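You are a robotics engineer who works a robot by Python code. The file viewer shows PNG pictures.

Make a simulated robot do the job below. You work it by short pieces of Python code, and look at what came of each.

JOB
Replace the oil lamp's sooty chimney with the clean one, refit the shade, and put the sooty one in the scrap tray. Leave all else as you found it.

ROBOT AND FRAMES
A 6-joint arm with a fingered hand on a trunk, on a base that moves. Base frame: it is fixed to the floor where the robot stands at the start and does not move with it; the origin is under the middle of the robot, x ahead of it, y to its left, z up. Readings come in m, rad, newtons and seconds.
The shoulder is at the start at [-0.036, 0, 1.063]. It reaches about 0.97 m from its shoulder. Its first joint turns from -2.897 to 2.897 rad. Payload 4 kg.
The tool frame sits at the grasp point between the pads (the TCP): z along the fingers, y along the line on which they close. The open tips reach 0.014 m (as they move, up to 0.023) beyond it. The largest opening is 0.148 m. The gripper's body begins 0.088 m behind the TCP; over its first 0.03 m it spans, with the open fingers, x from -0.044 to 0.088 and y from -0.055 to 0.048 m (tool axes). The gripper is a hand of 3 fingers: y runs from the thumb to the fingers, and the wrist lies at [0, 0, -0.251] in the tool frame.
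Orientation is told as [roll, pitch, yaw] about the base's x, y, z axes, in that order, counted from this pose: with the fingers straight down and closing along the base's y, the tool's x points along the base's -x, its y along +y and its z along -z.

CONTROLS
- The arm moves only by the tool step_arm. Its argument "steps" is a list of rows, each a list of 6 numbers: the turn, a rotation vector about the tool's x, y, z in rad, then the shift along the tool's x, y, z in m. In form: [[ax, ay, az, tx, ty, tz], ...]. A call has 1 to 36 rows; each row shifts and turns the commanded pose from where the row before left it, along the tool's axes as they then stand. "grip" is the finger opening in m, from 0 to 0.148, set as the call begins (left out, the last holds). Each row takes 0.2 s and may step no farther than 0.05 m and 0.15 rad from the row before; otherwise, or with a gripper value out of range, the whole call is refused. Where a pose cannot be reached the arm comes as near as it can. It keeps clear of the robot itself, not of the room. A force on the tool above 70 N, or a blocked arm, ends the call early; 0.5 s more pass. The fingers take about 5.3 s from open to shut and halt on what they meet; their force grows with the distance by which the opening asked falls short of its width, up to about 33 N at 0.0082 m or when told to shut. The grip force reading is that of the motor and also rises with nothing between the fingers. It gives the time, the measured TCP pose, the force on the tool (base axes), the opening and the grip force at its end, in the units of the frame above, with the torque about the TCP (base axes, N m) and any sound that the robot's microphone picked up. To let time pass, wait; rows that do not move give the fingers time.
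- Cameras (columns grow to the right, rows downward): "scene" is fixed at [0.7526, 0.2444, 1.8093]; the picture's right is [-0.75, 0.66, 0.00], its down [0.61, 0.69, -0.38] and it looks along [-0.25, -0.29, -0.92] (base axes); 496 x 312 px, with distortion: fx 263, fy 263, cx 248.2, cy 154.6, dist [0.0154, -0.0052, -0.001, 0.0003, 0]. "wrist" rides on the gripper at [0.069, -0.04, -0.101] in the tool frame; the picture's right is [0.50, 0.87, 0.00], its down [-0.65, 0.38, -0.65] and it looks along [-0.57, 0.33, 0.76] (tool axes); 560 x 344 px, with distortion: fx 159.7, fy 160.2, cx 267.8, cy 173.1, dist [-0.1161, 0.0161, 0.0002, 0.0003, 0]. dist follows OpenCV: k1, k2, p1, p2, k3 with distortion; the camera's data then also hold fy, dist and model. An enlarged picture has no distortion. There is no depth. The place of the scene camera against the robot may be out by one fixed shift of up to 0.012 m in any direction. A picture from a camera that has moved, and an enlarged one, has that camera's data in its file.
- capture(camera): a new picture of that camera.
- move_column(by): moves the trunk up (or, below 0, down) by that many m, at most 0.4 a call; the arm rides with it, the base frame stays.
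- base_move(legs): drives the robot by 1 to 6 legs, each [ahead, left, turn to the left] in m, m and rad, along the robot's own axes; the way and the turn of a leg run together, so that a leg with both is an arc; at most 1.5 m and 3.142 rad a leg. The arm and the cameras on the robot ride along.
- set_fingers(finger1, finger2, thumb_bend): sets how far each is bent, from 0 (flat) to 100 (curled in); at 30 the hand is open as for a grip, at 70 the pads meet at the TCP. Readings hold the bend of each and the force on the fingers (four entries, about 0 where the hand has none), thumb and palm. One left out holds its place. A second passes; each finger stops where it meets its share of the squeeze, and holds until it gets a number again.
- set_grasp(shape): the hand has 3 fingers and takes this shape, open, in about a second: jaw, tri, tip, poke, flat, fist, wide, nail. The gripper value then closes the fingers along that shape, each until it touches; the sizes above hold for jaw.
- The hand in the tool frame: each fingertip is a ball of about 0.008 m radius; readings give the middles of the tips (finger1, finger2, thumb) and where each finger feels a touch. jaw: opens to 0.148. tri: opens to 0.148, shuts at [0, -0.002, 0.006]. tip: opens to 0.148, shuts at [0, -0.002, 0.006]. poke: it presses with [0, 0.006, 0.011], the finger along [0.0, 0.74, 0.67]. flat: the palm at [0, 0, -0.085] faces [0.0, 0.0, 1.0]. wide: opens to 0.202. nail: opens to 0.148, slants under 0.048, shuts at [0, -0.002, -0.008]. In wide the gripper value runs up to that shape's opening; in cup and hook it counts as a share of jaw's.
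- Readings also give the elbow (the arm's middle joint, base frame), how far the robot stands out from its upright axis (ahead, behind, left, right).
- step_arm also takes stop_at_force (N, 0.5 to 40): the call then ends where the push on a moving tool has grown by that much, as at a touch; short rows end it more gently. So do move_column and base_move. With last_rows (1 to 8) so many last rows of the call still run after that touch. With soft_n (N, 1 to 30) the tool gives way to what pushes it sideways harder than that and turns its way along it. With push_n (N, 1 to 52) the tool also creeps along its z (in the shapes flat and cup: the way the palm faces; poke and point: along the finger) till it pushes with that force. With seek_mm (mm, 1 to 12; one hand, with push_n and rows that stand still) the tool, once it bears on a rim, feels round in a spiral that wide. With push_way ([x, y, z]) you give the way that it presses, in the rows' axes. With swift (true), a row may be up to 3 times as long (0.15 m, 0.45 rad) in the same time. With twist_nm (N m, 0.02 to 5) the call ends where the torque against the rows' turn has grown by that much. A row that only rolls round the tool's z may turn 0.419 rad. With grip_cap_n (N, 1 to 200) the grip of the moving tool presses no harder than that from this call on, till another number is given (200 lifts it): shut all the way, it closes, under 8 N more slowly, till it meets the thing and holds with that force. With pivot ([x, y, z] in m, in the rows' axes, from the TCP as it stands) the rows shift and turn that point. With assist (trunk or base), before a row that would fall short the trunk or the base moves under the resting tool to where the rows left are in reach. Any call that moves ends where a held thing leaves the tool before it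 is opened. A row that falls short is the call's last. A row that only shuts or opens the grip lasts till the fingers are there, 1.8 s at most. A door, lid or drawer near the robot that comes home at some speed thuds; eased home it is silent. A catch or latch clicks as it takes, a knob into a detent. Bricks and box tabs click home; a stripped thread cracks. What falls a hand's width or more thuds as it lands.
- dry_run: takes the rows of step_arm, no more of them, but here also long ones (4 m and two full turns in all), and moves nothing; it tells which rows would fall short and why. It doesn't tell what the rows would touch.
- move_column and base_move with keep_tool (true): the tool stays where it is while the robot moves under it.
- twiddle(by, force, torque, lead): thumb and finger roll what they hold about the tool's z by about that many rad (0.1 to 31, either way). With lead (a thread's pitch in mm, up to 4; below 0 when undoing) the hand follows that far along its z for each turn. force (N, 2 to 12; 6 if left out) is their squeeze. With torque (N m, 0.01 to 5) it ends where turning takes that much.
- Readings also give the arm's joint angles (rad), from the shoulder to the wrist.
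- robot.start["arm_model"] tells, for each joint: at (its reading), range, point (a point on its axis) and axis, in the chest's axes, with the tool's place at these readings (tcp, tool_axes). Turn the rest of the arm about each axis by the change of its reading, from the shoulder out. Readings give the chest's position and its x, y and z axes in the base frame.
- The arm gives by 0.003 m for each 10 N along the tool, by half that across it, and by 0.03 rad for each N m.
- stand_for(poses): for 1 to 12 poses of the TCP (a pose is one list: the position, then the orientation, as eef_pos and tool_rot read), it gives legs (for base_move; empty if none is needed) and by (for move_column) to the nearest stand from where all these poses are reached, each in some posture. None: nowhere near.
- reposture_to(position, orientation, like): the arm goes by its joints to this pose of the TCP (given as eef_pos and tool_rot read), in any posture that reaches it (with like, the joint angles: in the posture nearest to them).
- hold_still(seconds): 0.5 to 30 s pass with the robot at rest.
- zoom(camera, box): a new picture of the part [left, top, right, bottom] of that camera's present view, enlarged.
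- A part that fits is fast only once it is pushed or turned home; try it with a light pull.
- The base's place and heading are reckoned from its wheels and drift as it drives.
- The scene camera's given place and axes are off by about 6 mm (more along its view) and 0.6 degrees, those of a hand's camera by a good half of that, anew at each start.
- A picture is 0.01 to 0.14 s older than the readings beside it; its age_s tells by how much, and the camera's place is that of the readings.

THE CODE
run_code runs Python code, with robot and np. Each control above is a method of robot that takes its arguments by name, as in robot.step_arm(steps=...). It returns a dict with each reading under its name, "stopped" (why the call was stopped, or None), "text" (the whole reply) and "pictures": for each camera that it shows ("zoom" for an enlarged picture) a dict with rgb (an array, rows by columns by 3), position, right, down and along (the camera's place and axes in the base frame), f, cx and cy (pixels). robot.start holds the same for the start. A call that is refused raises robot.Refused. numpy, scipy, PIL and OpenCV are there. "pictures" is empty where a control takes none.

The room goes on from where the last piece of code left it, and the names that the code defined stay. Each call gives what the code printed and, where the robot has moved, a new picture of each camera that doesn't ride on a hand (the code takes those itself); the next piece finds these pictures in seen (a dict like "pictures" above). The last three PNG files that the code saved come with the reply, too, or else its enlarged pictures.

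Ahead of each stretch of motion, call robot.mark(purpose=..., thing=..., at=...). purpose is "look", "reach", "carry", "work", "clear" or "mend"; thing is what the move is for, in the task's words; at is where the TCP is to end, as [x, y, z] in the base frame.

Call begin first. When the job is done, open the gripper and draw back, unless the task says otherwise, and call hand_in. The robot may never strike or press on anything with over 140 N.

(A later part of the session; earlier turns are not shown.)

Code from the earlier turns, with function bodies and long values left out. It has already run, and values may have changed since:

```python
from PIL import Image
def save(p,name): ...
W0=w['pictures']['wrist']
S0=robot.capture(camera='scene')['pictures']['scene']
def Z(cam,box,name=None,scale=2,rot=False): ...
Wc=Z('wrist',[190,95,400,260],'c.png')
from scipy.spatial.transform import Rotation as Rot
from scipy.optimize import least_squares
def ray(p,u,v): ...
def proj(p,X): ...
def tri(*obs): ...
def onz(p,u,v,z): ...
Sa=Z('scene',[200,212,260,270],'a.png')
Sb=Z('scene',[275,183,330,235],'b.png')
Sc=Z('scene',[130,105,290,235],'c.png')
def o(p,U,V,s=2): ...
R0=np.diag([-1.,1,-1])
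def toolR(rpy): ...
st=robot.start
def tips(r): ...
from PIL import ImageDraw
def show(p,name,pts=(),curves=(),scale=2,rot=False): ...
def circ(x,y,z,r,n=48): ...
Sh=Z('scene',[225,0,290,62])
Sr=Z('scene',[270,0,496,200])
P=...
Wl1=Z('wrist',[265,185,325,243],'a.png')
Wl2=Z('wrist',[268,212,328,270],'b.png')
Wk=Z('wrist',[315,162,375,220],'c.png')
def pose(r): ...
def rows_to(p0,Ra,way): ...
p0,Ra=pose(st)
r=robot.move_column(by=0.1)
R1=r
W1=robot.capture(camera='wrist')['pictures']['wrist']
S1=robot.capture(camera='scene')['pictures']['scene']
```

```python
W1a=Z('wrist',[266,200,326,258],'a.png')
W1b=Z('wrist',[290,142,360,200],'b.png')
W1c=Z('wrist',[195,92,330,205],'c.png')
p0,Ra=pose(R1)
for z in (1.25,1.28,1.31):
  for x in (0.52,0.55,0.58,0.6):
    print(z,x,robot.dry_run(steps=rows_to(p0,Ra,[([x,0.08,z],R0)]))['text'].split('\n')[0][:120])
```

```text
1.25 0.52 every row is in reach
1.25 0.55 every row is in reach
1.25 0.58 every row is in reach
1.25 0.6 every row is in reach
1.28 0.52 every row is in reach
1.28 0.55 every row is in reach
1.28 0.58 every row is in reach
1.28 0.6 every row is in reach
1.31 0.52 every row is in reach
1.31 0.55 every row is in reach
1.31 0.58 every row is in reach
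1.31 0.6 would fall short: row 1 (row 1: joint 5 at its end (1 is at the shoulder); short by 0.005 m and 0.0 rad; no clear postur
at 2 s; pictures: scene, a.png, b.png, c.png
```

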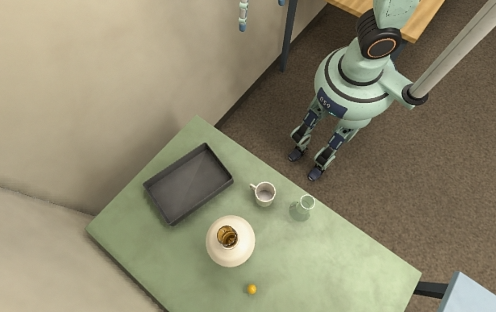

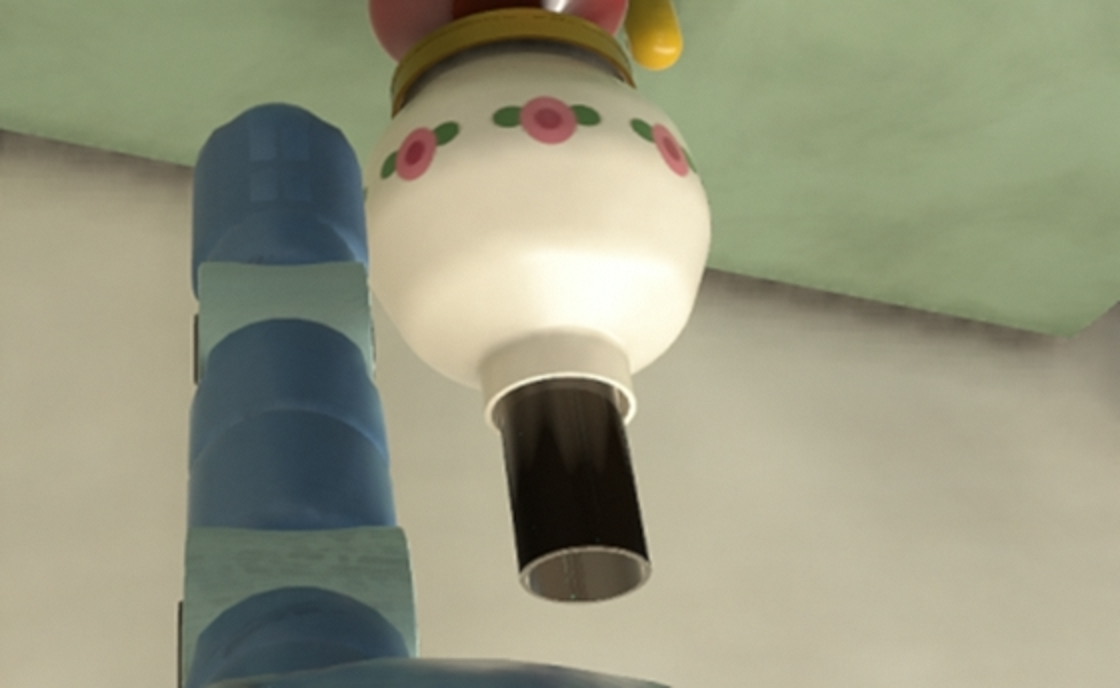

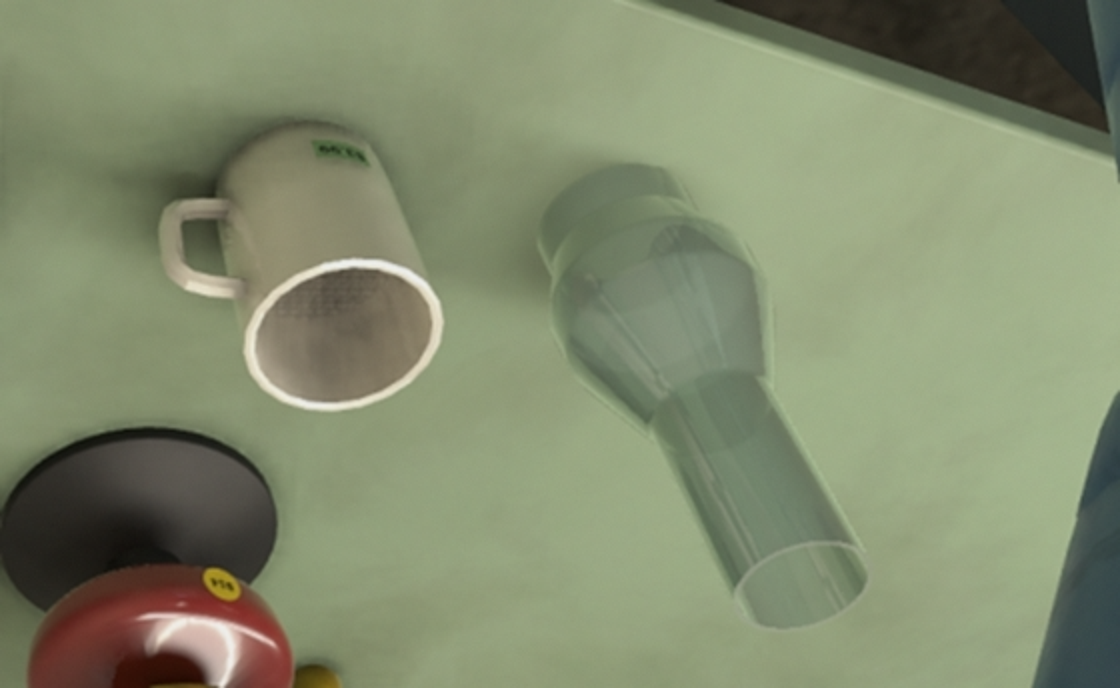

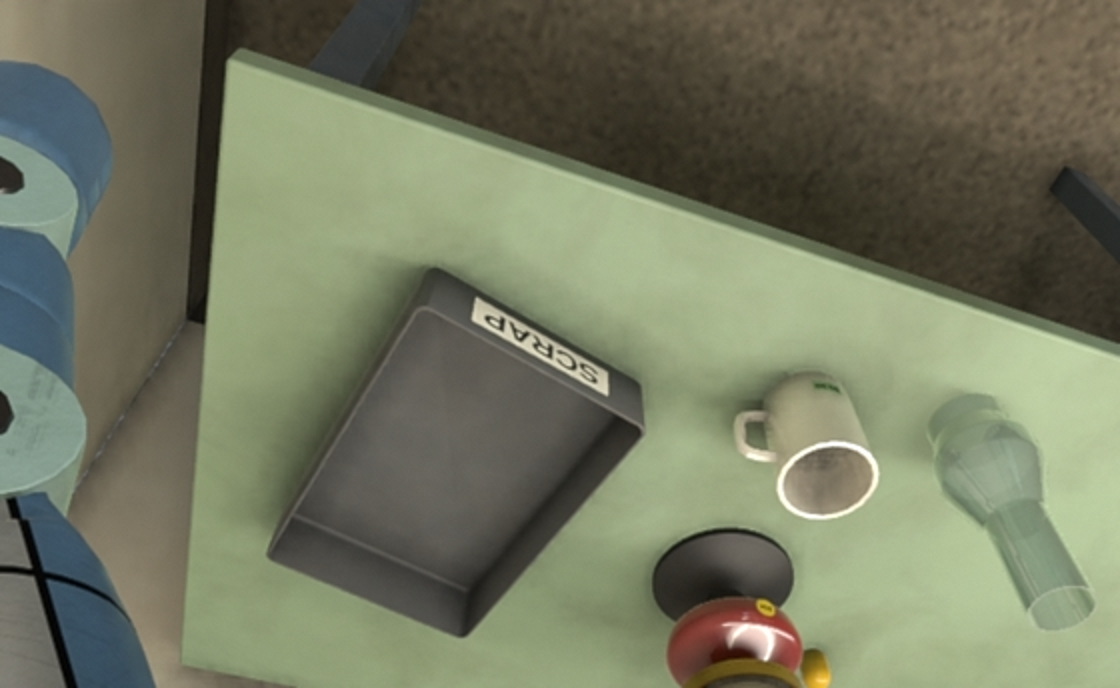

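```python
def corr(p,c):
    A=np.stack([p['right'],p['down'],p['along']],1)
    q={k:v for k,v in p.items()}
    q['position']=p['position']+A@c[:3]
    B=A@Rot.from_rotvec(c[3:6]).as_matrix()
    q['right'],q['down'],q['along']=B[:,0],B[:,1],B[:,2]; return q
def world(p,c,piv):
    q={k:v for k,v in p.items()}; Rm=Rot.from_rotvec(c[3:6]).as_matrix()
    q['position']=piv+Rm@(p['position']-piv)+c[:3]
    for k in('right','down','along'): q[k]=Rm@p[k]
    return q
def cdist(p,x,y,z,r,uv):
    q=proj(p,circ(x,y,z,r,180)); out=[]
    for a in uv:
        i=np.argmin(((q-a)**2).sum(1)); t=q[(i+1)%180]-q[i-1]; t/=np.linalg.norm(t)
        out.append(t[0]*(a-q[i])[1]-t[1]*(a-q[i])[0])
    return np.array(out)
def U(l): return (np.array(l,float).reshape(-1,2)+0.5)/2-0.5
# observations: (name, view, picture, pixels at 2x)
PT=[('tc','S',Sc,(430,46)),('tc','w0',Wc,(173,80)),('tc','w1',W1c,(229,58)),
('c1','S',Sc,(473,179)),('c1','w0',Wc,(311,254)),('c1','w1',W1c,(419,306)),
('c2','S',Sc,(605,347)),('c2','w0',Wc,(471,337)),('c2','w1',W1c,(644,431)),
('c3','S',Sc,(299,573)),('c3','w0',Wc,(345,468)),('c3','w1',W1c,(464,637)),
('c4','S',Sc,(172,380)),('c4','w0',Wc,(208,416)),('c4','w1',W1c,(267,555)),
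('rose','w0',Wl2,(554,210)),('rose','w1',W1a,(547,119)),
('tag','w0',Wl1,(605,261)),('tag','w1',W1b,(222,585))]
KN=[('S',Sh,tips(st)[0],(711,311)),('S',Sh,tips(st)[1],(363,551)),('S',Sh,tips(st)[2],(276,207)),
('w',W0,tips(st)[0],(746,232)),('w',W0,tips(st)[1],(543,436)),('w',W0,tips(st)[2],(347,233))]
CI=[('soot','S',Sa,[(354,250),(458,144),(562,250),(458,358)]),
('soot','w1',W1a,[(519,578),(585,546),(652,569),(582,602)]),
('neck','S',Sa,[(595,280),(478,401),(561,364)]),
('neck','w1',W1a,[(485,414),(560,372),(636,407)]),
('neck','w0',Wl2,[(578,500),(650,527)]),
('neckb','w1',W1a,[(555,329)]),('neckb','w0',Wl2,[(565,446)]),
('clean','S',Sb,[(469,222),(555,138),(648,229),(562,314)]),
('clean','w0',Wk,[(588,596),(690,535),(740,560),(640,622)]),
('clean','w1',W1b,[(733,597),(815,541),(869,574),(785,631)]),
('cleanb','w0',Wk,[(466,75),(410,88),(358,140)]),('cleanb','w1',W1b,[(640,163),(585,178),(538,235)]),
('mug','S',Sc,[(711,416),(761,368),(811,416),(761,465)]),
('mug','w0',Wk,[(44,288),(172,200),(263,264),(135,353)]),
('mug','w1',W1b,[(244,345),(357,258),(443,323),(331,411)]),
('foot','w0',Wl1,[(361,182),(520,77),(663,175)]),('foot','w1',W1c,[(652,582),(728,528),(794,577)]),
('ring','w0',Wl1,[(560,416),(470,437),(660,436)]),('ring','w1',W1a,[(515,40),(440,60),(600,56)]),
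]
LAMP={'soot':(1.13,0.024),'neck':(1.06,0.03),'foot':(0.775,0.06),'ring':(0.93,0.06)}
def fit(verbose=True):
    V={'S':np.zeros(6),'w':np.zeros(6),'L':np.array([0.75,0.16]),'K':np.array([0.495,0.229]),'mug':np.array([0.548,0.098,0.86,0.04]),
       'clean':np.array([0.975,0.025]),'cleanb':np.array([0.03]),'neckb':np.array([1.04]),'dsh':np.zeros(2),'dso':np.zeros(2),'drift':np.zeros(3)}
    for k,v in LAMP.items(): V[k]=np.array(v)
    views=sorted({o[1] for o in PT+CI if o[1]!='S'})
    for v in views: V[v]=np.zeros(6)
    for n in {o[0] for o in PT}:
        V[n]=tri(*[(o[2],*U(o[3])[0]) for o in PT if o[0]==n])[0]
    keys=list(V); idx=np.cumsum([0]+[len(V[k]) for k in keys])
    def un(x): return {k:x[idx[i]:idx[i+1]] for i,k in enumerate(keys)}
    def res(x,det=False):
        V=un(x); out=[];lab=[]
        def add(l,r): out.append(np.ravel(r));lab.append(l)
        add('pS',V['S']/np.array([.008]*3+[.007]*3)); add('pw',V['w']/np.array([.0025]*3+[.004]*3))
        add('d',np.r_[V['dsh'],V['dso']]/0.0015); add('drift',V['drift']/np.array([.01,.01,.02]))
        for v in views: add(v,V[v]/np.array([.0005]*3+[.001]*3))
        for n,v,p,uv in PT: add((n,v),(proj(cam(V,v,p),V[n])-U(uv))/0.7)
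        for v,p,X,uv in KN:
            if v=='S': q=corr(p,V['S'])
            elif v=='S2': q=cam(V,'S',p)
            else: q=corr(p,V['w'])
            add(('kn',v),(proj(q,X)-U(uv))/1.5)
        for n,v,p,uv in CI: add((n,v),cdist(cam(V,v,p),*cpar(V,n),U(uv))/0.6)
        return list(zip(lab,out)) if det else np.concatenate(out)
    s=least_squares(res,np.concatenate([V[k] for k in keys]),x_scale=0.001,loss='soft_l1',max_nfev=40)
    V=un(s.x); sd=un(np.sqrt(np.diag(np.linalg.pinv(s.jac.T@s.jac))))
    if verbose:
        for k in keys: print(k,V[k].round(4),'+-',sd[k].round(4))
        for l,r in res(s.x,True):
            if np.abs(r).max()>2: print('res',l,r.round(1))
    return V
OLD={'S','w0','w1'}   # views told in the frame before the base drives
def cam(V,v,p):
    q=corr(p,V['S']) if v=='S' else corr(corr(p,V['w']),V.get(v,np.zeros(6)))
    if v in OLD:
        d=V['drift']; q=world(q,np.array([d[0],d[1],0,0,0,d[2]]),np.array([0.2,0.05,0]))
    return q
def cpar(V,n):
    if n=='mug': return V['mug']
    if n=='clean': return [*V['K'],*V['clean']]
    if n=='cleanb': return [*V['K'],V['tc'][2],V['cleanb'][0]]
    if n=='neckb': return [*(V['L']+V['dsh']),V['neckb'][0],V['neck'][1]]
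    if n=='neck': return [*(V['L']+V['dsh']),*V[n]]
    if n=='soot': return [*(V['L']+V['dso']),*V[n]]
    return [*V['L'],*V[n]]
import time;t0=time.time();V=fit();print(time.time()-t0)
```

```text
S [-0.002   0.0065  0.0025  0.0075 -0.0146  0.0027] +- [0.0028 0.0039 0.0044 0.004  0.0029 0.0032]
w [-0.004   0.0006 -0.0009 -0.0005 -0.0001 -0.0001] +- [0.0009 0.0008 0.001  0.0029 0.0027 0.0027]
L [0.7597 0.1519] +- [0.0106 0.0152]
K [0.5011 0.2221] +- [0.0108 0.0119]
mug [0.5548 0.0908 0.863  0.0382] +- [0.0102 0.0124 0.0027 0.0003]
clean [0.9755 0.0232] +- [0.0022 0.0002]
cleanb [0.033] +- [0.001]
neckb [1.0451] +- [0.0022]
dsh [-0.0004  0.0002] +- [0.001  0.0008]
dso [-0.0009  0.0001] +- [0.001  0.0009]
drift [0.0001 0.     0.0007] +- [0.01 0.01 0.02]
soot [1.1253 0.0239] +- [0.002  0.0002]
neck [1.0631 0.0291] +- [0.0022 0.0003]
foot [0.765  0.0698] +- [0.0038 0.0005]
ring [0.9211 0.051 ] +- [0.003  0.0017]
w0 [ 0.0002 -0.0003 -0.0011  0.0005  0.0008  0.    ] +- [0.0005 0.0005 0.0012 0.001  0.0011 0.0009]
w1 [-0.0006  0.0003  0.0008 -0.0006 -0.0009 -0.0001] +- [0.0008 0.0006 0.0011 0.001  0.0012 0.0009]
tc [ 0.5244 -0.4031  0.765 ] +- [0.0136 0.0121 0.0035]
c2 [ 0.6042 -0.0406  0.8296] +- [0.0104 0.013  0.0032]
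c4 [ 0.884  -0.252   0.8258] +- [0.0122 0.0171 0.0035]
c3 [ 0.8942 -0.0584  0.8278] +- [0.0109 0.0173 0.0036]
tag [0.7012 0.1447 0.8518] +- [0.0117 0.0152 0.0065]
rose [0.6951 0.112  0.9812] +- [0.0111 0.0147 0.0041]
c1 [ 0.5917 -0.2327  0.8274] +- [0.0117 0.0128 0.0033]
res pS [-0.2  0.8  0.3  1.1 -2.1  0.4]
res w0 [ 0.4 -0.5 -2.2  0.5  0.8  0. ]
res ('tc', 'w1') [0.3 2. ]
res ('clean', 'w0') [-0.6  0.  -3.8 -0.3]
res ('clean', 'w1') [-2.7  0.  -0.8  0. ]
6.914951324462891
at 2 s; pictures: none, as the robot has not moved
```

```python
Sc0=corr(S0,V['S'])
print('wall',onz(Sc0,218,128,0),onz(Sc0,280,60,0))
robot.mark(purpose='reach',thing='shade',at=[0.76,0.152,1.068])
r=robot.base_move(legs=[[0.22,0.04,0.0]]); print(r['text'])
R2=r
W2=robot.capture(camera='wrist')['pictures']['wrist']; show(W2,'a.png')
S2=robot.capture(camera='scene')['pictures']['scene']; print({k:(v if k!='rgb' else v.shape) for k,v in S2.items()})
```

```text
wall [ 0.3009 -0.6712  0.    ] [-0.5265 -0.8363  0.    ]
t: 3.8
eef_pos: [0.5404, -0.2066, 1.3045]
tool_rot: [0.003, 0.0, -0.001]
force: [-0.4, 0.3, 0.5]
moment: [-0.03, 0.01, 0.0]
width: 0.1478
grip_force: 0.1
shape: jaw
bend: [30.0, 30.0, 30.0]
finger forces: [0.0, 0.0, 0.1, 0.1, 0.0, 0.0]
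fingertips: [[0.0712, 0.0407, 0.006], [-0.0709, 0.0411, 0.0061], [-0.0003, -0.0819, 0.006]]
joint angles: [0.689, 0.002, 0.0, 1.583, 0.045, 1.504, -2.262]
elbow: [0.271, 0.0161, 1.5389]
trunk travel left (down, up): [-0.316, 0.001]
robot x, y, heading: [0.2194, 0.0369, -0.006]
stands out: [0.402, 0.26, 0.342, 0.335]
chest position: [0.1847, 0.0378, 1.1697]
chest axes: [[0.9975, -0.0022, -0.0702], [0.0022, 1.0, -0.0001], [0.0702, 0.0, 0.9975]]
{'position': array([0.7526, 0.2444, 1.8093]), 'right': array([-0.75  ,  0.6615,  0.    ]), 'down': array([ 0.611 ,  0.6927, -0.3832]), 'along': array([-0.2535, -0.2874, -0.9237]), 'f': 263.0, 'cx': 248.2, 'cy': 154.6, 'fy': 263.0, 'dist': array([ 0.0154, -0.0052, -0.001 ,  0.0003,  0.    ]), 'model': 'radial', 'age_s': 0.128, 'rgb': (312, 496, 3)}
at 4 s; pictures: scene, a.png
```

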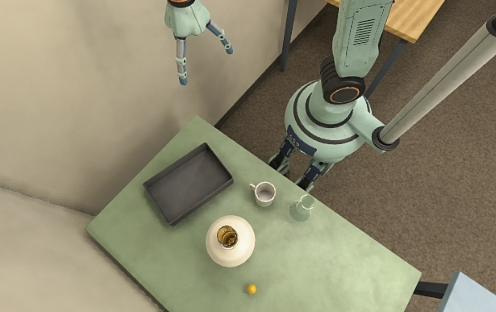

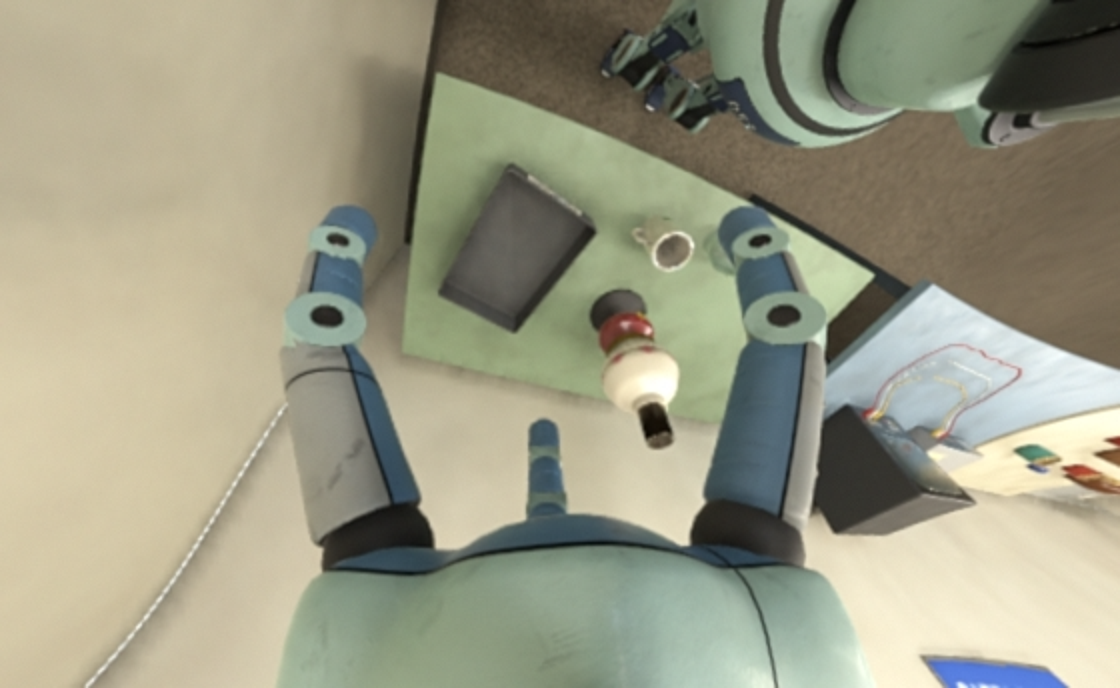

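```python
W2a=Z('wrist',[285,165,350,228],'a.png')
W2b=Z('wrist',[205,30,355,175],'b.png')
Sh2=Z('scene',[160,20,240,90]); show(corr(Sh2,V['S']),'c.png',tips(R2))
p0,Ra=pose(R2)
way=[([0.76,0.152,1.2],R0),([0.76,0.152,1.06],R0),([0.76,0.152,1.32],R0),([0.62,0.40,1.25],R0),([0.62,0.40,0.91],R0),([0.76,0.152,1.2],R0),([0.74,-0.146,1.15],R0),([0.74,-0.146,0.95],R0),([0.5,0.222,1.15],R0),([0.5,0.222,0.94],R0)]
print(robot.dry_run(steps=rows_to(p0,Ra,way))['text'])
```

```text
every row is in reach
fingertips at the last pose, as now bent (base frame): [[0.428, 0.262, 0.932], [0.57, 0.262, 0.932], [0.499, 0.139, 0.932]]
at 4 s; pictures: scene, a.png, b.png, c.png
```

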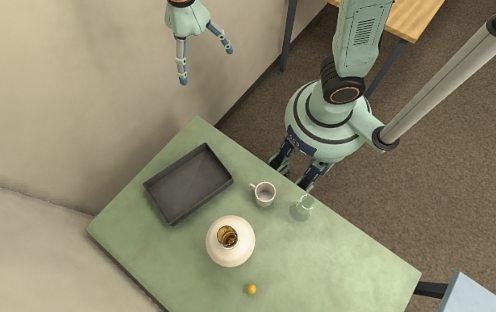

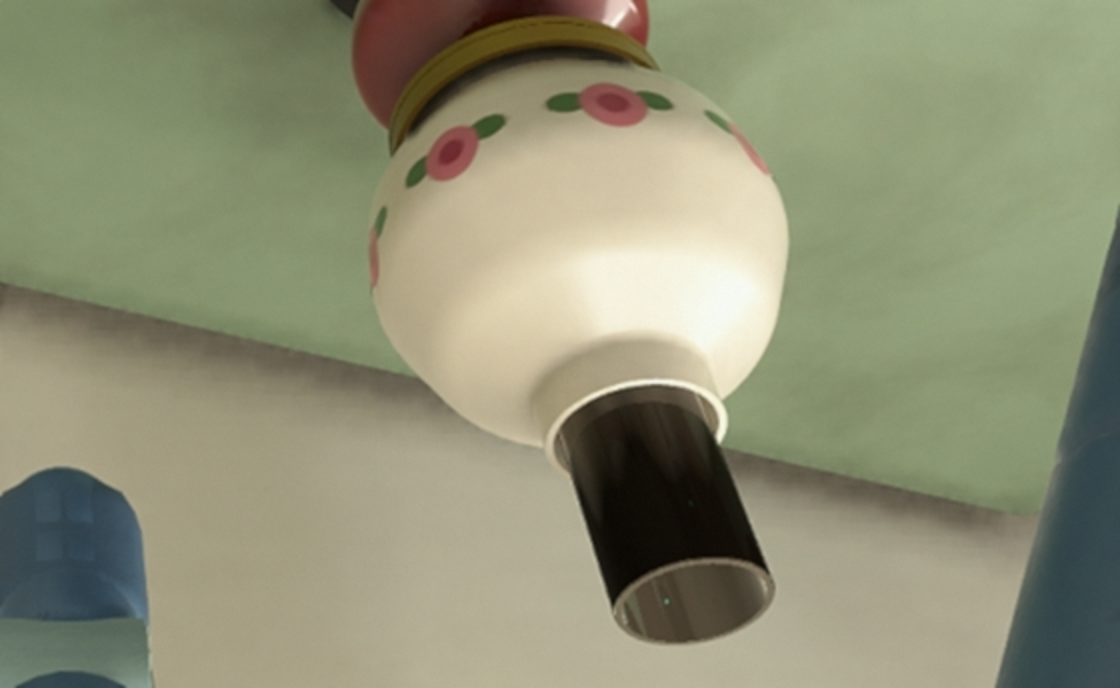

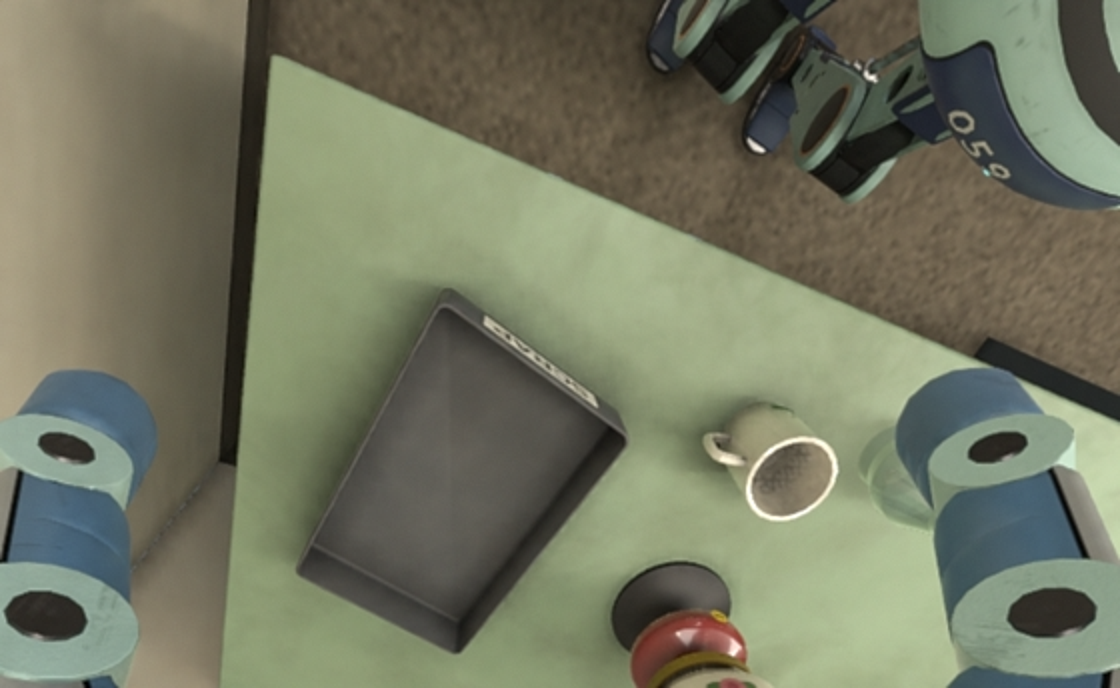

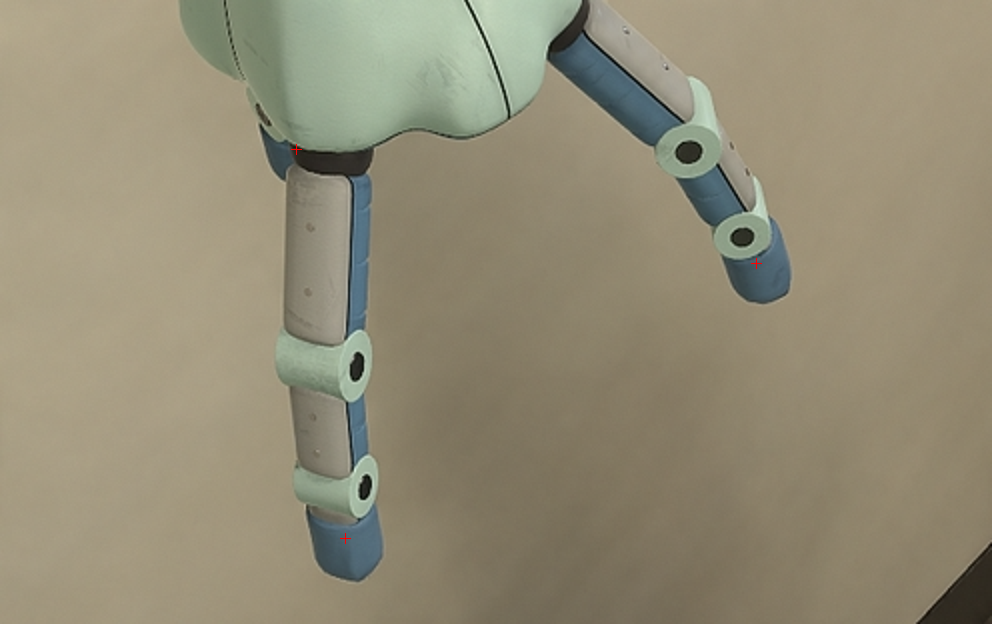

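```python
PT+=[('tc','w2',W2b,(273,56)),('c1','w2',W2b,(443,305)),('c2','w2',W2b,(627,439)),('c3','w2',W2b,(457,653)),('c4','w2',W2b,(297,571)),('rose','w2',W2a,(614,104))]
CI+=[('soot','w2',W2a,[(612,613),(720,557),(775,587),(668,645)]),('neck','w2',W2a,[(545,448),(658,379),(728,425),(590,395)]),
('neckb','w2',W2a,[(640,337),(580,354)]),('mug','w2',W2b,[(745,490),(805,436),(838,466),(778,520)]),('foot','w2',W2b,[(612,612),(681,561),(731,598)])]
KN+=[('S2',Sh2,tips(R2)[0],(759,272)),('S2',Sh2,tips(R2)[1],(348,545))]
V=fit()
def curve(pts,blend):
    """polyline with rounded corners -> dense points"""
    pts=[np.array(p,float) for p in pts]; out=[pts[0]]
    if np.isscalar(blend): blend=[blend]*(len(pts)-2)
    for i in range(1,len(pts)-1):
        a,b,c=out[-1],pts[i],pts[i+1]
        bl=blend[i-1]; bl=(bl,bl) if np.isscalar(bl) else bl
        la=min(bl[0],np.linalg.norm(b-a)); lc=min(bl[1],np.linalg.norm(c-b)*(0.5 if i<len(pts)-2 else 1))
        s=b+(a-b)/np.linalg.norm(a-b)*la; e=b+(c-b)/np.linalg.norm(c-b)*lc
        for t in np.linspace(0,1,25): out.append((1-t)**2*s+2*t*(1-t)*b+t*t*e)
    out.append(pts[-1]); return np.array(out)
def plan(r,pts,Rb=R0,v=0.04,a=0.012,blend=0.05,rot_by=0.8,vfun=None):
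    p0,Ra=pose(r); C=curve([p0]+list(pts),blend)
    s=np.r_[0,np.cumsum(np.linalg.norm(np.diff(C,axis=0),axis=1))]; L=s[-1]
    at=lambda x:np.array([np.interp(x,s,C[:,k]) for k in range(3)])
    g=np.linspace(0,L,801); ds=g[1]
    vv=np.array([v if vfun is None else min(v,vfun(at(x))) for x in g]); vv[0]=vv[-1]=0
    for i in range(1,801): vv[i]=min(vv[i],np.sqrt(vv[i-1]**2+2*a*ds))
    for i in range(799,-1,-1): vv[i]=min(vv[i],np.sqrt(vv[i+1]**2+2*a*ds))
    T=np.r_[0,np.cumsum(2*ds/(vv[1:]+vv[:-1]))]; n=max(1,int(np.ceil(T[-1])))
    rv=np.zeros(3) if Rb is None else Rot.from_matrix(Ra.T@Rb).as_rotvec(); way=[]
    for i in range(1,n+1):
        x=np.interp(i/n*T[-1],T,g); f=min(1,i/n/rot_by); f=f*f*(3-2*f)
        way.append((at(x),Ra@Rot.from_rotvec(rv*f).as_matrix()))
    return rows_to(p0,Ra,way),way
def brief(r):
    print({k:r.get(k) for k in('t','stopped','eef_pos','tool_rot','force','moment','width','grip_force','bend','finger forces','fingertips')})
    extra=[l for l in r['text'].split('\n') if l.split(':')[0] not in ('t','eef_pos','tool_rot','force','moment','width','grip_force','shape','bend','finger forces','fingertips','elbow','trunk travel left (down, up)','robot x, y, heading','stands out','chest axes')]
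    print(extra)
def go(pts,Rb=R0,v=0.04,a=0.012,blend=0.05,rot_by=0.8,vfun=None,still=0,**kw):
    global r
    rows,_=plan(r,pts,Rb,v,a,blend,rot_by,vfun); rows+= [[0.]*6]*still
    assert len(rows)<=36,len(rows)
    r=robot.step_arm(steps=rows,**kw); brief(r); return r
L=V['L']+V['dsh']
robot.mark(purpose='reach',thing='shade',at=[float(L[0]),float(L[1]),1.068])
R3=go([[L[0],L[1],1.27],[L[0],L[1],1.175]],blend=[(0.2,0.08)],grip=0.085)
W3=robot.capture(camera='wrist')['pictures']['wrist']; show(W3,'a.png')
```

```text
S [-0.0017  0.0039  0.0032  0.0052 -0.0148  0.0021] +- [0.0026 0.0027 0.0036 0.0028 0.0026 0.0031]
w [-0.004   0.0011 -0.0017  0.0018 -0.0003 -0.0007] +- [0.0009 0.0008 0.001  0.0025 0.0026 0.0026]
L [0.7588 0.1491] +- [0.0019 0.0021]
K [0.5006 0.2197] +- [0.0017 0.0021]
mug [0.5542 0.0885 0.862  0.0382] +- [0.0015 0.0018 0.0026 0.0003]
clean [0.9748 0.0231] +- [0.0021 0.0002]
cleanb [0.0327] +- [0.001]
neckb [1.0444] +- [0.0021]
dsh [-0.0004  0.0002] +- [0.0009 0.0008]
dso [-0.0008 -0.    ] +- [0.001  0.0009]
drift [ 0.0001 -0.0014 -0.0006] +- [0.0013 0.0014 0.0021]
soot [1.1241 0.0239] +- [0.0018 0.0002]
neck [1.062  0.0292] +- [0.002  0.0002]
foot [0.7638 0.0698] +- [0.0035 0.0005]
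ring [0.9203 0.0512] +- [0.0029 0.0017]
w0 [ 0.0002 -0.0003 -0.0006  0.0007  0.0008 -0.0001] +- [0.0005 0.0006 0.0008 0.001  0.0011 0.0009]
w1 [-0.0006  0.0003  0.002  -0.0005 -0.0007  0.0002] +- [0.0007 0.0006 0.0011 0.0009 0.0011 0.0008]
w2 [-0.      0.0001 -0.0004 -0.     -0.0001 -0.0001] +- [0.0005 0.0005 0.0007 0.0009 0.0009 0.001 ]
tc [ 0.5242 -0.4053  0.7635] +- [0.0017 0.0022 0.0033]
c2 [ 0.6036 -0.0432  0.8282] +- [0.0015 0.0017 0.0031]
c4 [ 0.8831 -0.2545  0.8243] +- [0.0025 0.002  0.0033]
c3 [ 0.8942 -0.0615  0.8256] +- [0.0024 0.0021 0.0034]
tag [0.7002 0.1418 0.8509] +- [0.0054 0.0054 0.0064]
rose [0.6953 0.1104 0.9796] +- [0.0018 0.0022 0.0025]
c1 [ 0.5913 -0.2343  0.8266] +- [0.0016 0.0016 0.0032]
res pS [-0.2  0.5  0.4  0.7 -2.1  0.3]
res w1 [-1.1  0.6  3.9 -0.5 -0.7  0.2]
res ('tc', 'w1') [0.4 2.8]
res ('clean', 'S') [0.5 1.7 2.1 0.6]
res ('clean', 'w0') [-0.4 -0.  -3.7 -0.3]
res ('clean', 'w1') [-2.2 -0.1 -1.2  0.1]
res ('neckb', 'w2') [ 0.3 -2.2]
{'t': 7.3, 'stopped': None, 'eef_pos': [0.7572, 0.1482, 1.1727], 'tool_rot': [0.003, 0.001, -0.001], 'force': [0.7, -0.2, -0.5], 'moment': [-0.02, 0.0, -0.03], 'width': 0.0846, 'grip_force': 0.1, 'bend': [47.0, 47.0, 47.0], 'finger forces': [0.1, 0.0, 0.1, 0.1, 0.1, 0.1], 'fingertips': [[0.0439, 0.025, 0.0058], [-0.044, 0.0247, 0.006], [0.0, -0.0505, 0.006]]}
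['joint angles: [-0.208, 0.426, 0.0, 1.347, -0.014, 1.3, -1.36]', "joints allow a turn about the tool's z of: [4.363, -1.571]", 'chest position: [0.1846, 0.0378, 1.1696]']
at 7 s; pictures: scene, a.png
```

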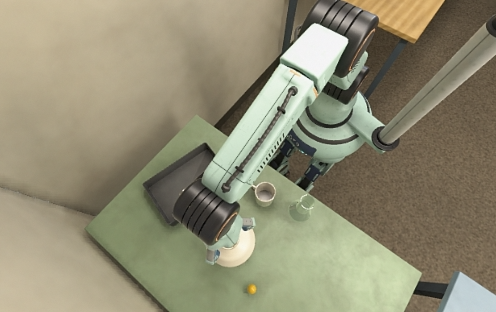

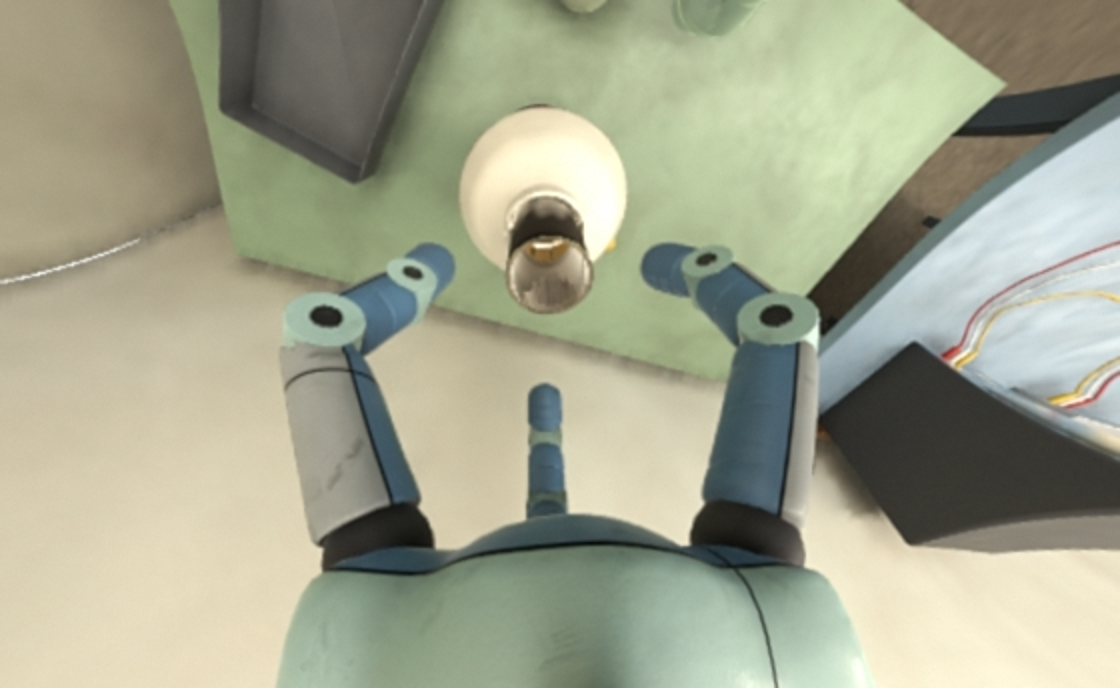

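```python
W3a=Z('wrist',[235,85,310,162]); show(corr(W3a,V['w']),'a.png',curves=[circ(*cpar(V,'soot')),circ(*cpar(V,'neck'))])
W3b=Z('wrist',[185,100,370,225]); 
def ball(p,X,rad=0.008):
    d=X-p['position']; d/=np.linalg.norm(d); e=np.cross(d,[0,0,1.]); e/=np.linalg.norm(e); f=np.cross(d,e)
    a=np.linspace(0,2*np.pi,40); return X+rad*(np.outer(np.cos(a),e)+np.outer(np.sin(a),f))
q=corr(W3b,V['w']); show(q,'b.png',tips(R3),curves=[ball(q,X) for X in tips(R3)])
```

```text
at 7 s; pictures: a.png, b.png
```

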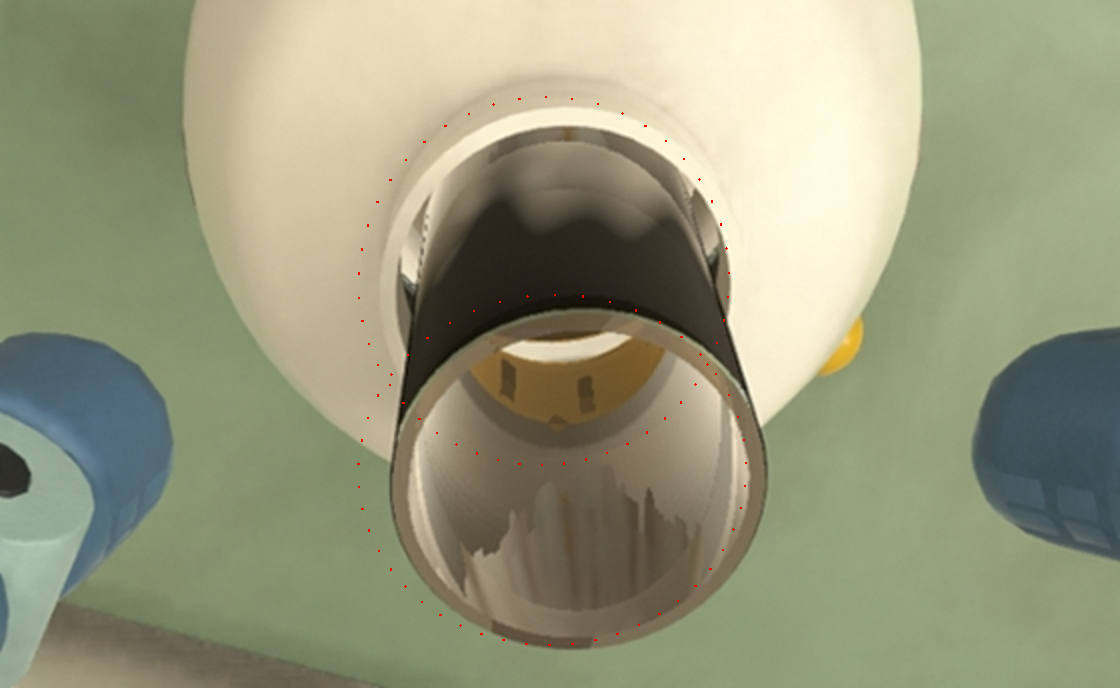

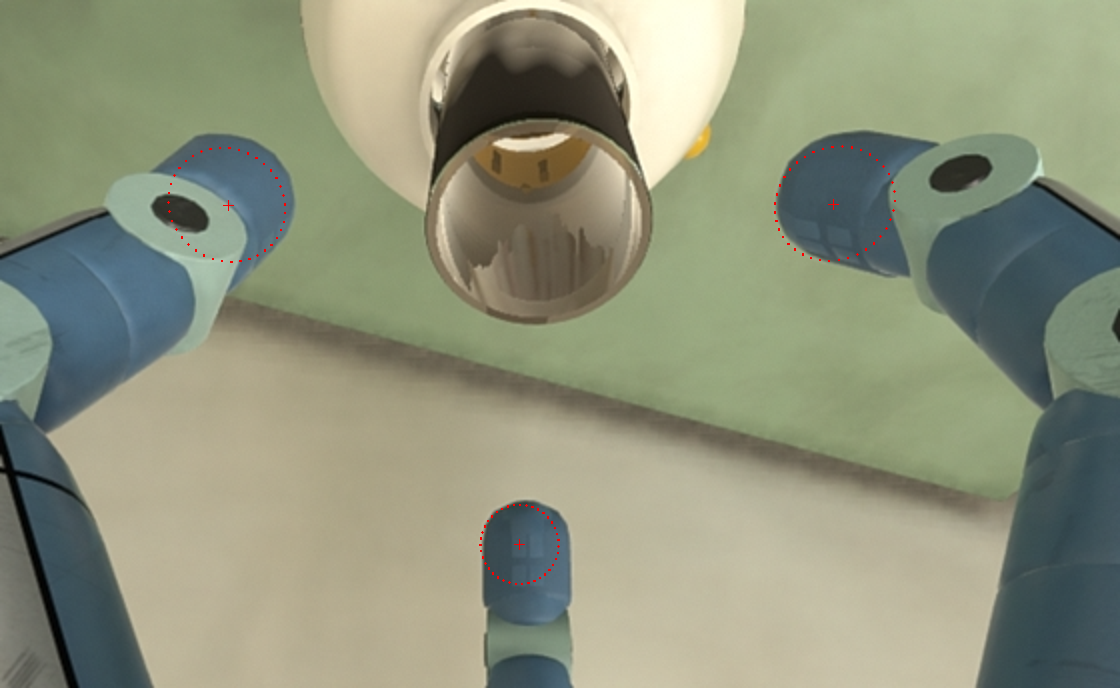

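```python
CI+=[('soot','w3',W3a,[(390,485),(580,309),(768,472),(572,650)]),('neck','w3',W3a,[(379,290),(565,106),(750,285)])]
KN+=[('w',W3b,tips(R3)[0],(835,200)),('w',W3b,tips(R3)[1],(526,543)),('w',W3b,tips(R3)[2],(232,200))]
PT+=[('c3','w3',W3,(357,183)),('c4','w3',W3,(219,110))]
V=fit()
```

```text
S [-0.0005  0.0071 -0.002   0.006  -0.0154  0.0001] +- [0.0024 0.0026 0.0019 0.0026 0.0026 0.0022]
w [-0.0048  0.0018 -0.0022  0.0022  0.0022 -0.0027] +- [0.0004 0.0004 0.0006 0.0016 0.0019 0.0021]
L [0.7594 0.1525] +- [0.0012 0.0012]
K [0.4993 0.2228] +- [0.001  0.0011]
mug [0.5536 0.0908 0.8596 0.0385] +- [0.0009 0.001  0.0016 0.0002]
clean [0.973  0.0233] +- [0.0014 0.0002]
cleanb [0.033] +- [0.001]
neckb [1.0431] +- [0.0012]
dsh [-0.0003 -0.    ] +- [0.0009 0.0008]
dso [-0.0005 -0.0001] +- [0.0009 0.0008]
drift [-0.0012 -0.0019 -0.    ] +- [0.0011 0.0012 0.002 ]
soot [1.1231 0.0238] +- [0.0011 0.0001]
neck [1.0608 0.0296] +- [0.0012 0.0002]
foot [0.7606 0.0703] +- [0.0023 0.0004]
ring [0.9182 0.0515] +- [0.0021 0.0017]
w0 [ 0.0003 -0.0005 -0.0005  0.0011  0.0006 -0.0002] +- [0.0005 0.0007 0.0007 0.0012 0.001  0.0009]
w1 [-0.0006  0.0003  0.0017 -0.0005 -0.0008  0.0003] +- [0.0008 0.0006 0.001  0.0009 0.0011 0.0009]
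w2 [ 0.0001  0.0001 -0.0005  0.      0.0003 -0.0002] +- [0.0005 0.0005 0.0007 0.0009 0.0009 0.0009]
w3 [-0.0004  0.     -0.0002 -0.0002 -0.0001 -0.0002] +- [0.0006 0.0005 0.0005 0.001  0.001  0.001 ]
tc [ 0.525  -0.4062  0.7604] +- [0.0015 0.0017 0.0022]
c2 [ 0.6037 -0.0417  0.8256] +- [0.0012 0.0012 0.0022]
c4 [ 0.885  -0.2534  0.8223] +- [0.0016 0.0015 0.0022]
c3 [ 0.8958 -0.0591  0.823 ] +- [0.0017 0.0013 0.0024]
tag [0.7003 0.1449 0.8483] +- [0.0053 0.0051 0.006 ]
rose [0.6956 0.1132 0.9778] +- [0.0013 0.0015 0.0018]
c1 [ 0.5918 -0.234   0.8243] +- [0.0014 0.0013 0.0024]
res pS [-0.1  0.9 -0.3  0.9 -2.2  0. ]
res w1 [-1.2  0.6  3.5 -0.5 -0.8  0.3]
res ('tc', 'w1') [0.4 2.5]
res ('clean', 'S') [0.4 1.7 2.2 0.7]
res ('clean', 'w0') [-0.3 -0.1 -3.8 -0.3]
res ('neckb', 'w2') [ 0.3 -2.2]
at 7 s; pictures: none, as the robot has not moved
```

```python
cmd={'eef_pos':list(R3['eef_pos']),'tool_rot':[0.002,0.0005,-0.0005]}
LOG=[]
def setcmd(p,Rm):
    cmd['eef_pos']=[float(x) for x in p]; cmd['tool_rot']=list(Rot.from_matrix(Rm@R0.T).as_euler('xyz'))
def go(pts,Rb=None,v=0.04,a=0.012,blend=0.05,rot_by=0.8,vfun=None,still=0,**kw):
    global r
    rows,way=plan(cmd,pts,Rb,v,a,blend,rot_by,vfun); rows+= [[0.]*6]*still
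    assert len(rows)<=36,len(rows)
    r=robot.step_arm(steps=rows,**kw); brief(r)
    if r['stopped']: setcmd(*pose(r))
    else: setcmd(*way[-1])
    e=np.array(r['eef_pos'])-cmd['eef_pos']; print('rows',len(rows),'read-cmd',e.round(4)); LOG.append((dict(cmd),r))
    return r
def grip(w,n=3,**kw):
    global r
    r=robot.step_arm(steps=[[0.]*6]*n,grip=w,**kw); brief(r); print('read-cmd',(np.array(r['eef_pos'])-cmd['eef_pos']).round(4)); return r
def wrist(): return robot.capture(camera='wrist')['pictures']['wrist']
L=np.array([0.7591,0.1525])
robot.mark(purpose='reach',thing='shade',at=[0.7591,0.1525,1.0585])
R4=go([[*L,1.14],[*L,1.0585]],Rb=R0,v=0.02,a=0.007)
W4=wrist(); q=corr(W4,V['w']); show(q,'a.png',tips(R4),curves=[circ(*cpar(V,n)) for n in('soot','neck','neckb')])
```

```text
{'t': 9.4, 'stopped': None, 'eef_pos': [0.7606, 0.1521, 1.058], 'tool_rot': [0.003, 0.0, -0.001], 'force': [-0.1, -0.1, -0.7], 'moment': [0.03, 0.04, 0.01], 'width': 0.0846, 'grip_force': 0.1, 'bend': [47.0, 47.0, 47.0], 'finger forces': [0.1, 0.1, 0.0, 0.0, 0.1, 0.0], 'fingertips': [[0.0439, 0.025, 0.0058], [-0.044, 0.0247, 0.006], [0.0, -0.0505, 0.006]]}
['joint angles: [-0.213, 0.529, 0.0, 1.52, -0.016, 1.026, -1.351]', "joints allow a turn about the tool's z of: [4.363, -1.571]", 'chest position: [0.1845, 0.0377, 1.1696]']
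rows 9 read-cmd [ 0.0015 -0.0004 -0.0005]
at 9 s; pictures: scene, a.png
```

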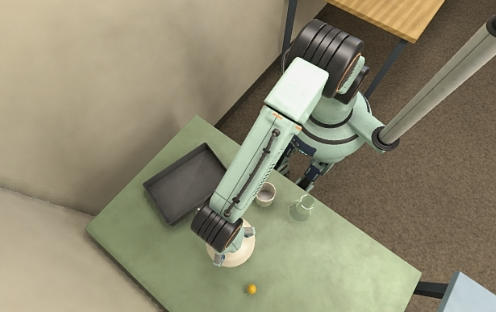

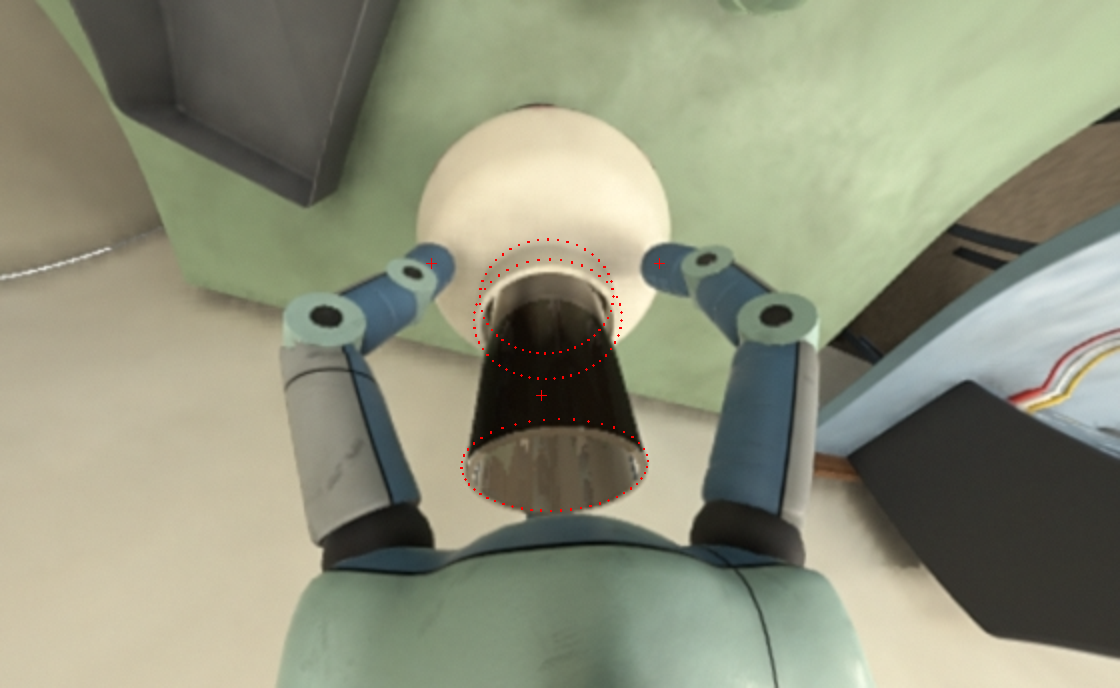

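```python
W4a=Z('wrist',[205,110,345,265])
def atcmd(p,r,c):
    """picture with its camera moved from the noisy reading to the commanded pose"""
    p1,Ra=pose(r); p2,Rb=pose(c); M=Rb@Ra.T; q=dict(p)
    q['position']=p2+M@(p['position']-p1)
    for k in('right','down','along'): q[k]=M@p[k]
    return q
C4=dict(cmd)
q=corr(atcmd(W4a,R4,cmd),V['w']); show(q,'a.png',curves=[circ(*cpar(V,n)) for n in('soot','neck','neckb')])
```

```text
at 9 s; pictures: a.png
```

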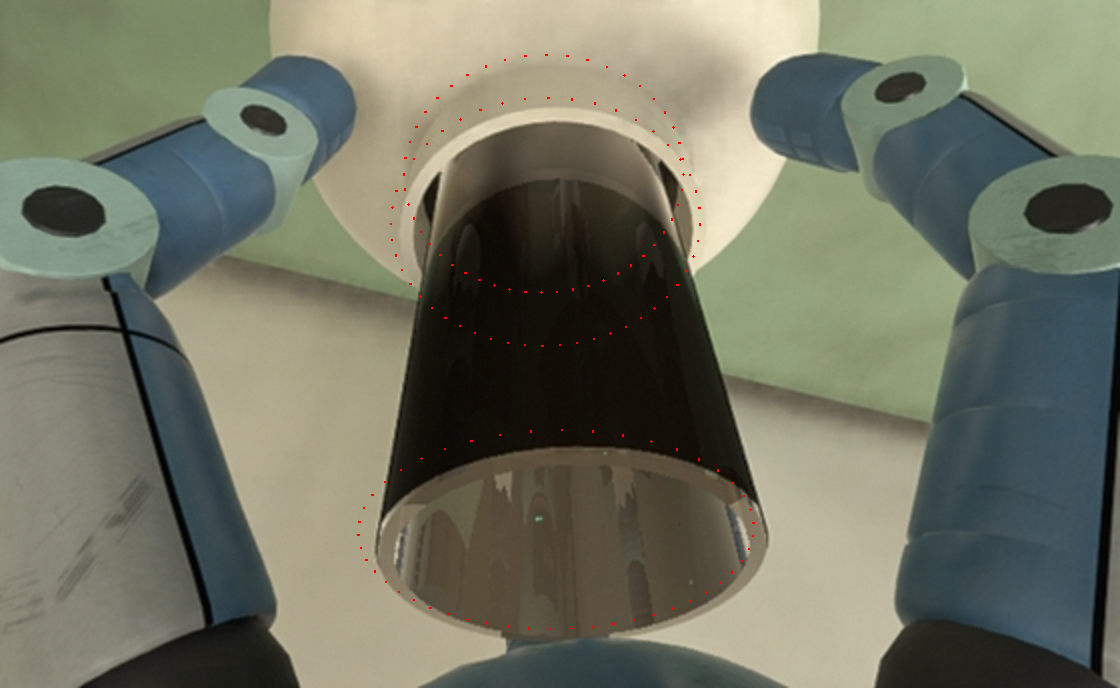

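```python
CI+=[('soot','w4',W4a,[(375,552),(580,446),(770,536),(560,638),(440,473),(700,467)]),('neck','w4',W4a,[(399,228),(556,107),(706,226),(450,140),(660,140)]),('neckb','w4',W4a,[(553,63)])]
V=fit()
def relfit(p,r,uv,rad=None,z0=0.0):
    """horizontal circle fitted to rim pixels; result relative to the TCP (base axes)"""
    q=corr(p,V['w']); p0=np.array(r['eef_pos'])
    s=least_squares(lambda x:cdist(q,*(p0+x),rad,U(uv)),[0,0,z0],x_scale=0.001,diff_step=None)
    return s.x.round(4),s.fun.round(1)
print(relfit(W4a,R4,CI[-3][3],V['soot'][1],0.06)); print(relfit(W4a,R4,CI[-2][3],V['neck'][1],0.0))
```

```text
S [-0.0005  0.0074 -0.0035  0.0055 -0.0156  0.0009] +- [0.0023 0.0025 0.002  0.0026 0.0025 0.0021]
w [-0.0048  0.0016 -0.0024  0.0008  0.002  -0.0022] +- [0.0004 0.0004 0.0007 0.0015 0.0016 0.0021]
L [0.7604 0.1533] +- [0.0012 0.0011]
K [0.5    0.2238] +- [0.0009 0.0011]
mug [0.5544 0.0916 0.8594 0.0385] +- [0.0009 0.0011 0.0014 0.0002]
clean [0.9729 0.0233] +- [0.0012 0.0002]
cleanb [0.0331] +- [0.001]
neckb [1.0432] +- [0.0011]
dsh [-0.0003 -0.0001] +- [0.0009 0.0008]
dso [-0.0007  0.    ] +- [0.0009 0.0008]
drift [-0.0013 -0.0017  0.0001] +- [0.0011 0.0012 0.002 ]
soot [1.1234 0.0239] +- [0.001  0.0001]
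neck [1.0609 0.0296] +- [0.0011 0.0002]
foot [0.7605 0.0704] +- [0.002  0.0004]
ring [0.9181 0.0515] +- [0.002  0.0016]
w0 [ 0.0002 -0.0006 -0.0004  0.0015  0.0005 -0.0002] +- [0.0005 0.0008 0.0007 0.0013 0.001  0.0009]
w1 [-0.0006  0.0002  0.0017 -0.0002 -0.0009  0.0001] +- [0.0008 0.0005 0.001  0.0009 0.0011 0.0008]
w2 [ 0.0001  0.0001 -0.0005 -0.0001  0.0003 -0.0002] +- [0.0005 0.0005 0.0007 0.0009 0.0009 0.0009]
w3 [-0.0001  0.001   0.0001 -0.0007 -0.0001 -0.0002] +- [0.0004 0.0009 0.0005 0.0012 0.001  0.001 ]
w4 [-0.0002 -0.0009 -0.0005  0.0001  0.0002  0.0002] +- [0.0004 0.0009 0.0006 0.001  0.001  0.001 ]
tc [ 0.5254 -0.4059  0.7603] +- [0.0015 0.0016 0.002 ]
c2 [ 0.6045 -0.0411  0.8254] +- [0.0012 0.0012 0.002 ]
c4 [ 0.8862 -0.2532  0.822 ] +- [0.0017 0.0013 0.002 ]
c3 [ 0.897  -0.0586  0.8229] +- [0.0017 0.0012 0.0022]
tag [0.7015 0.1459 0.8481] +- [0.0053 0.0052 0.006 ]
rose [0.6964 0.1139 0.978 ] +- [0.0014 0.0015 0.0017]
c1 [ 0.5925 -0.2336  0.824 ] +- [0.0014 0.0013 0.0023]
res pS [-0.1  0.9 -0.4  0.8 -2.2  0.1]
res w1 [-1.2  0.4  3.5 -0.2 -0.9  0.1]
res w3 [-0.2  2.   0.2 -0.7 -0.1 -0.2]
res ('tc', 'w1') [0.4 2.6]
res ('clean', 'S') [0.4 1.7 2.2 0.7]
res ('clean', 'w0') [-0.3 -0.1 -3.8 -0.2]
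res ('neckb', 'w2') [ 0.4 -2.2]
(array([-0.0001,  0.002 ,  0.0655]), array([-0. , -0. ,  0.3, -0.2,  0.3, -0.4]))
(array([0.0006, 0.0018, 0.0026]), array([-0. ,  0. ,  0. ,  0.1, -0.1]))
at 9 s; pictures: none, as the robot has not moved
```

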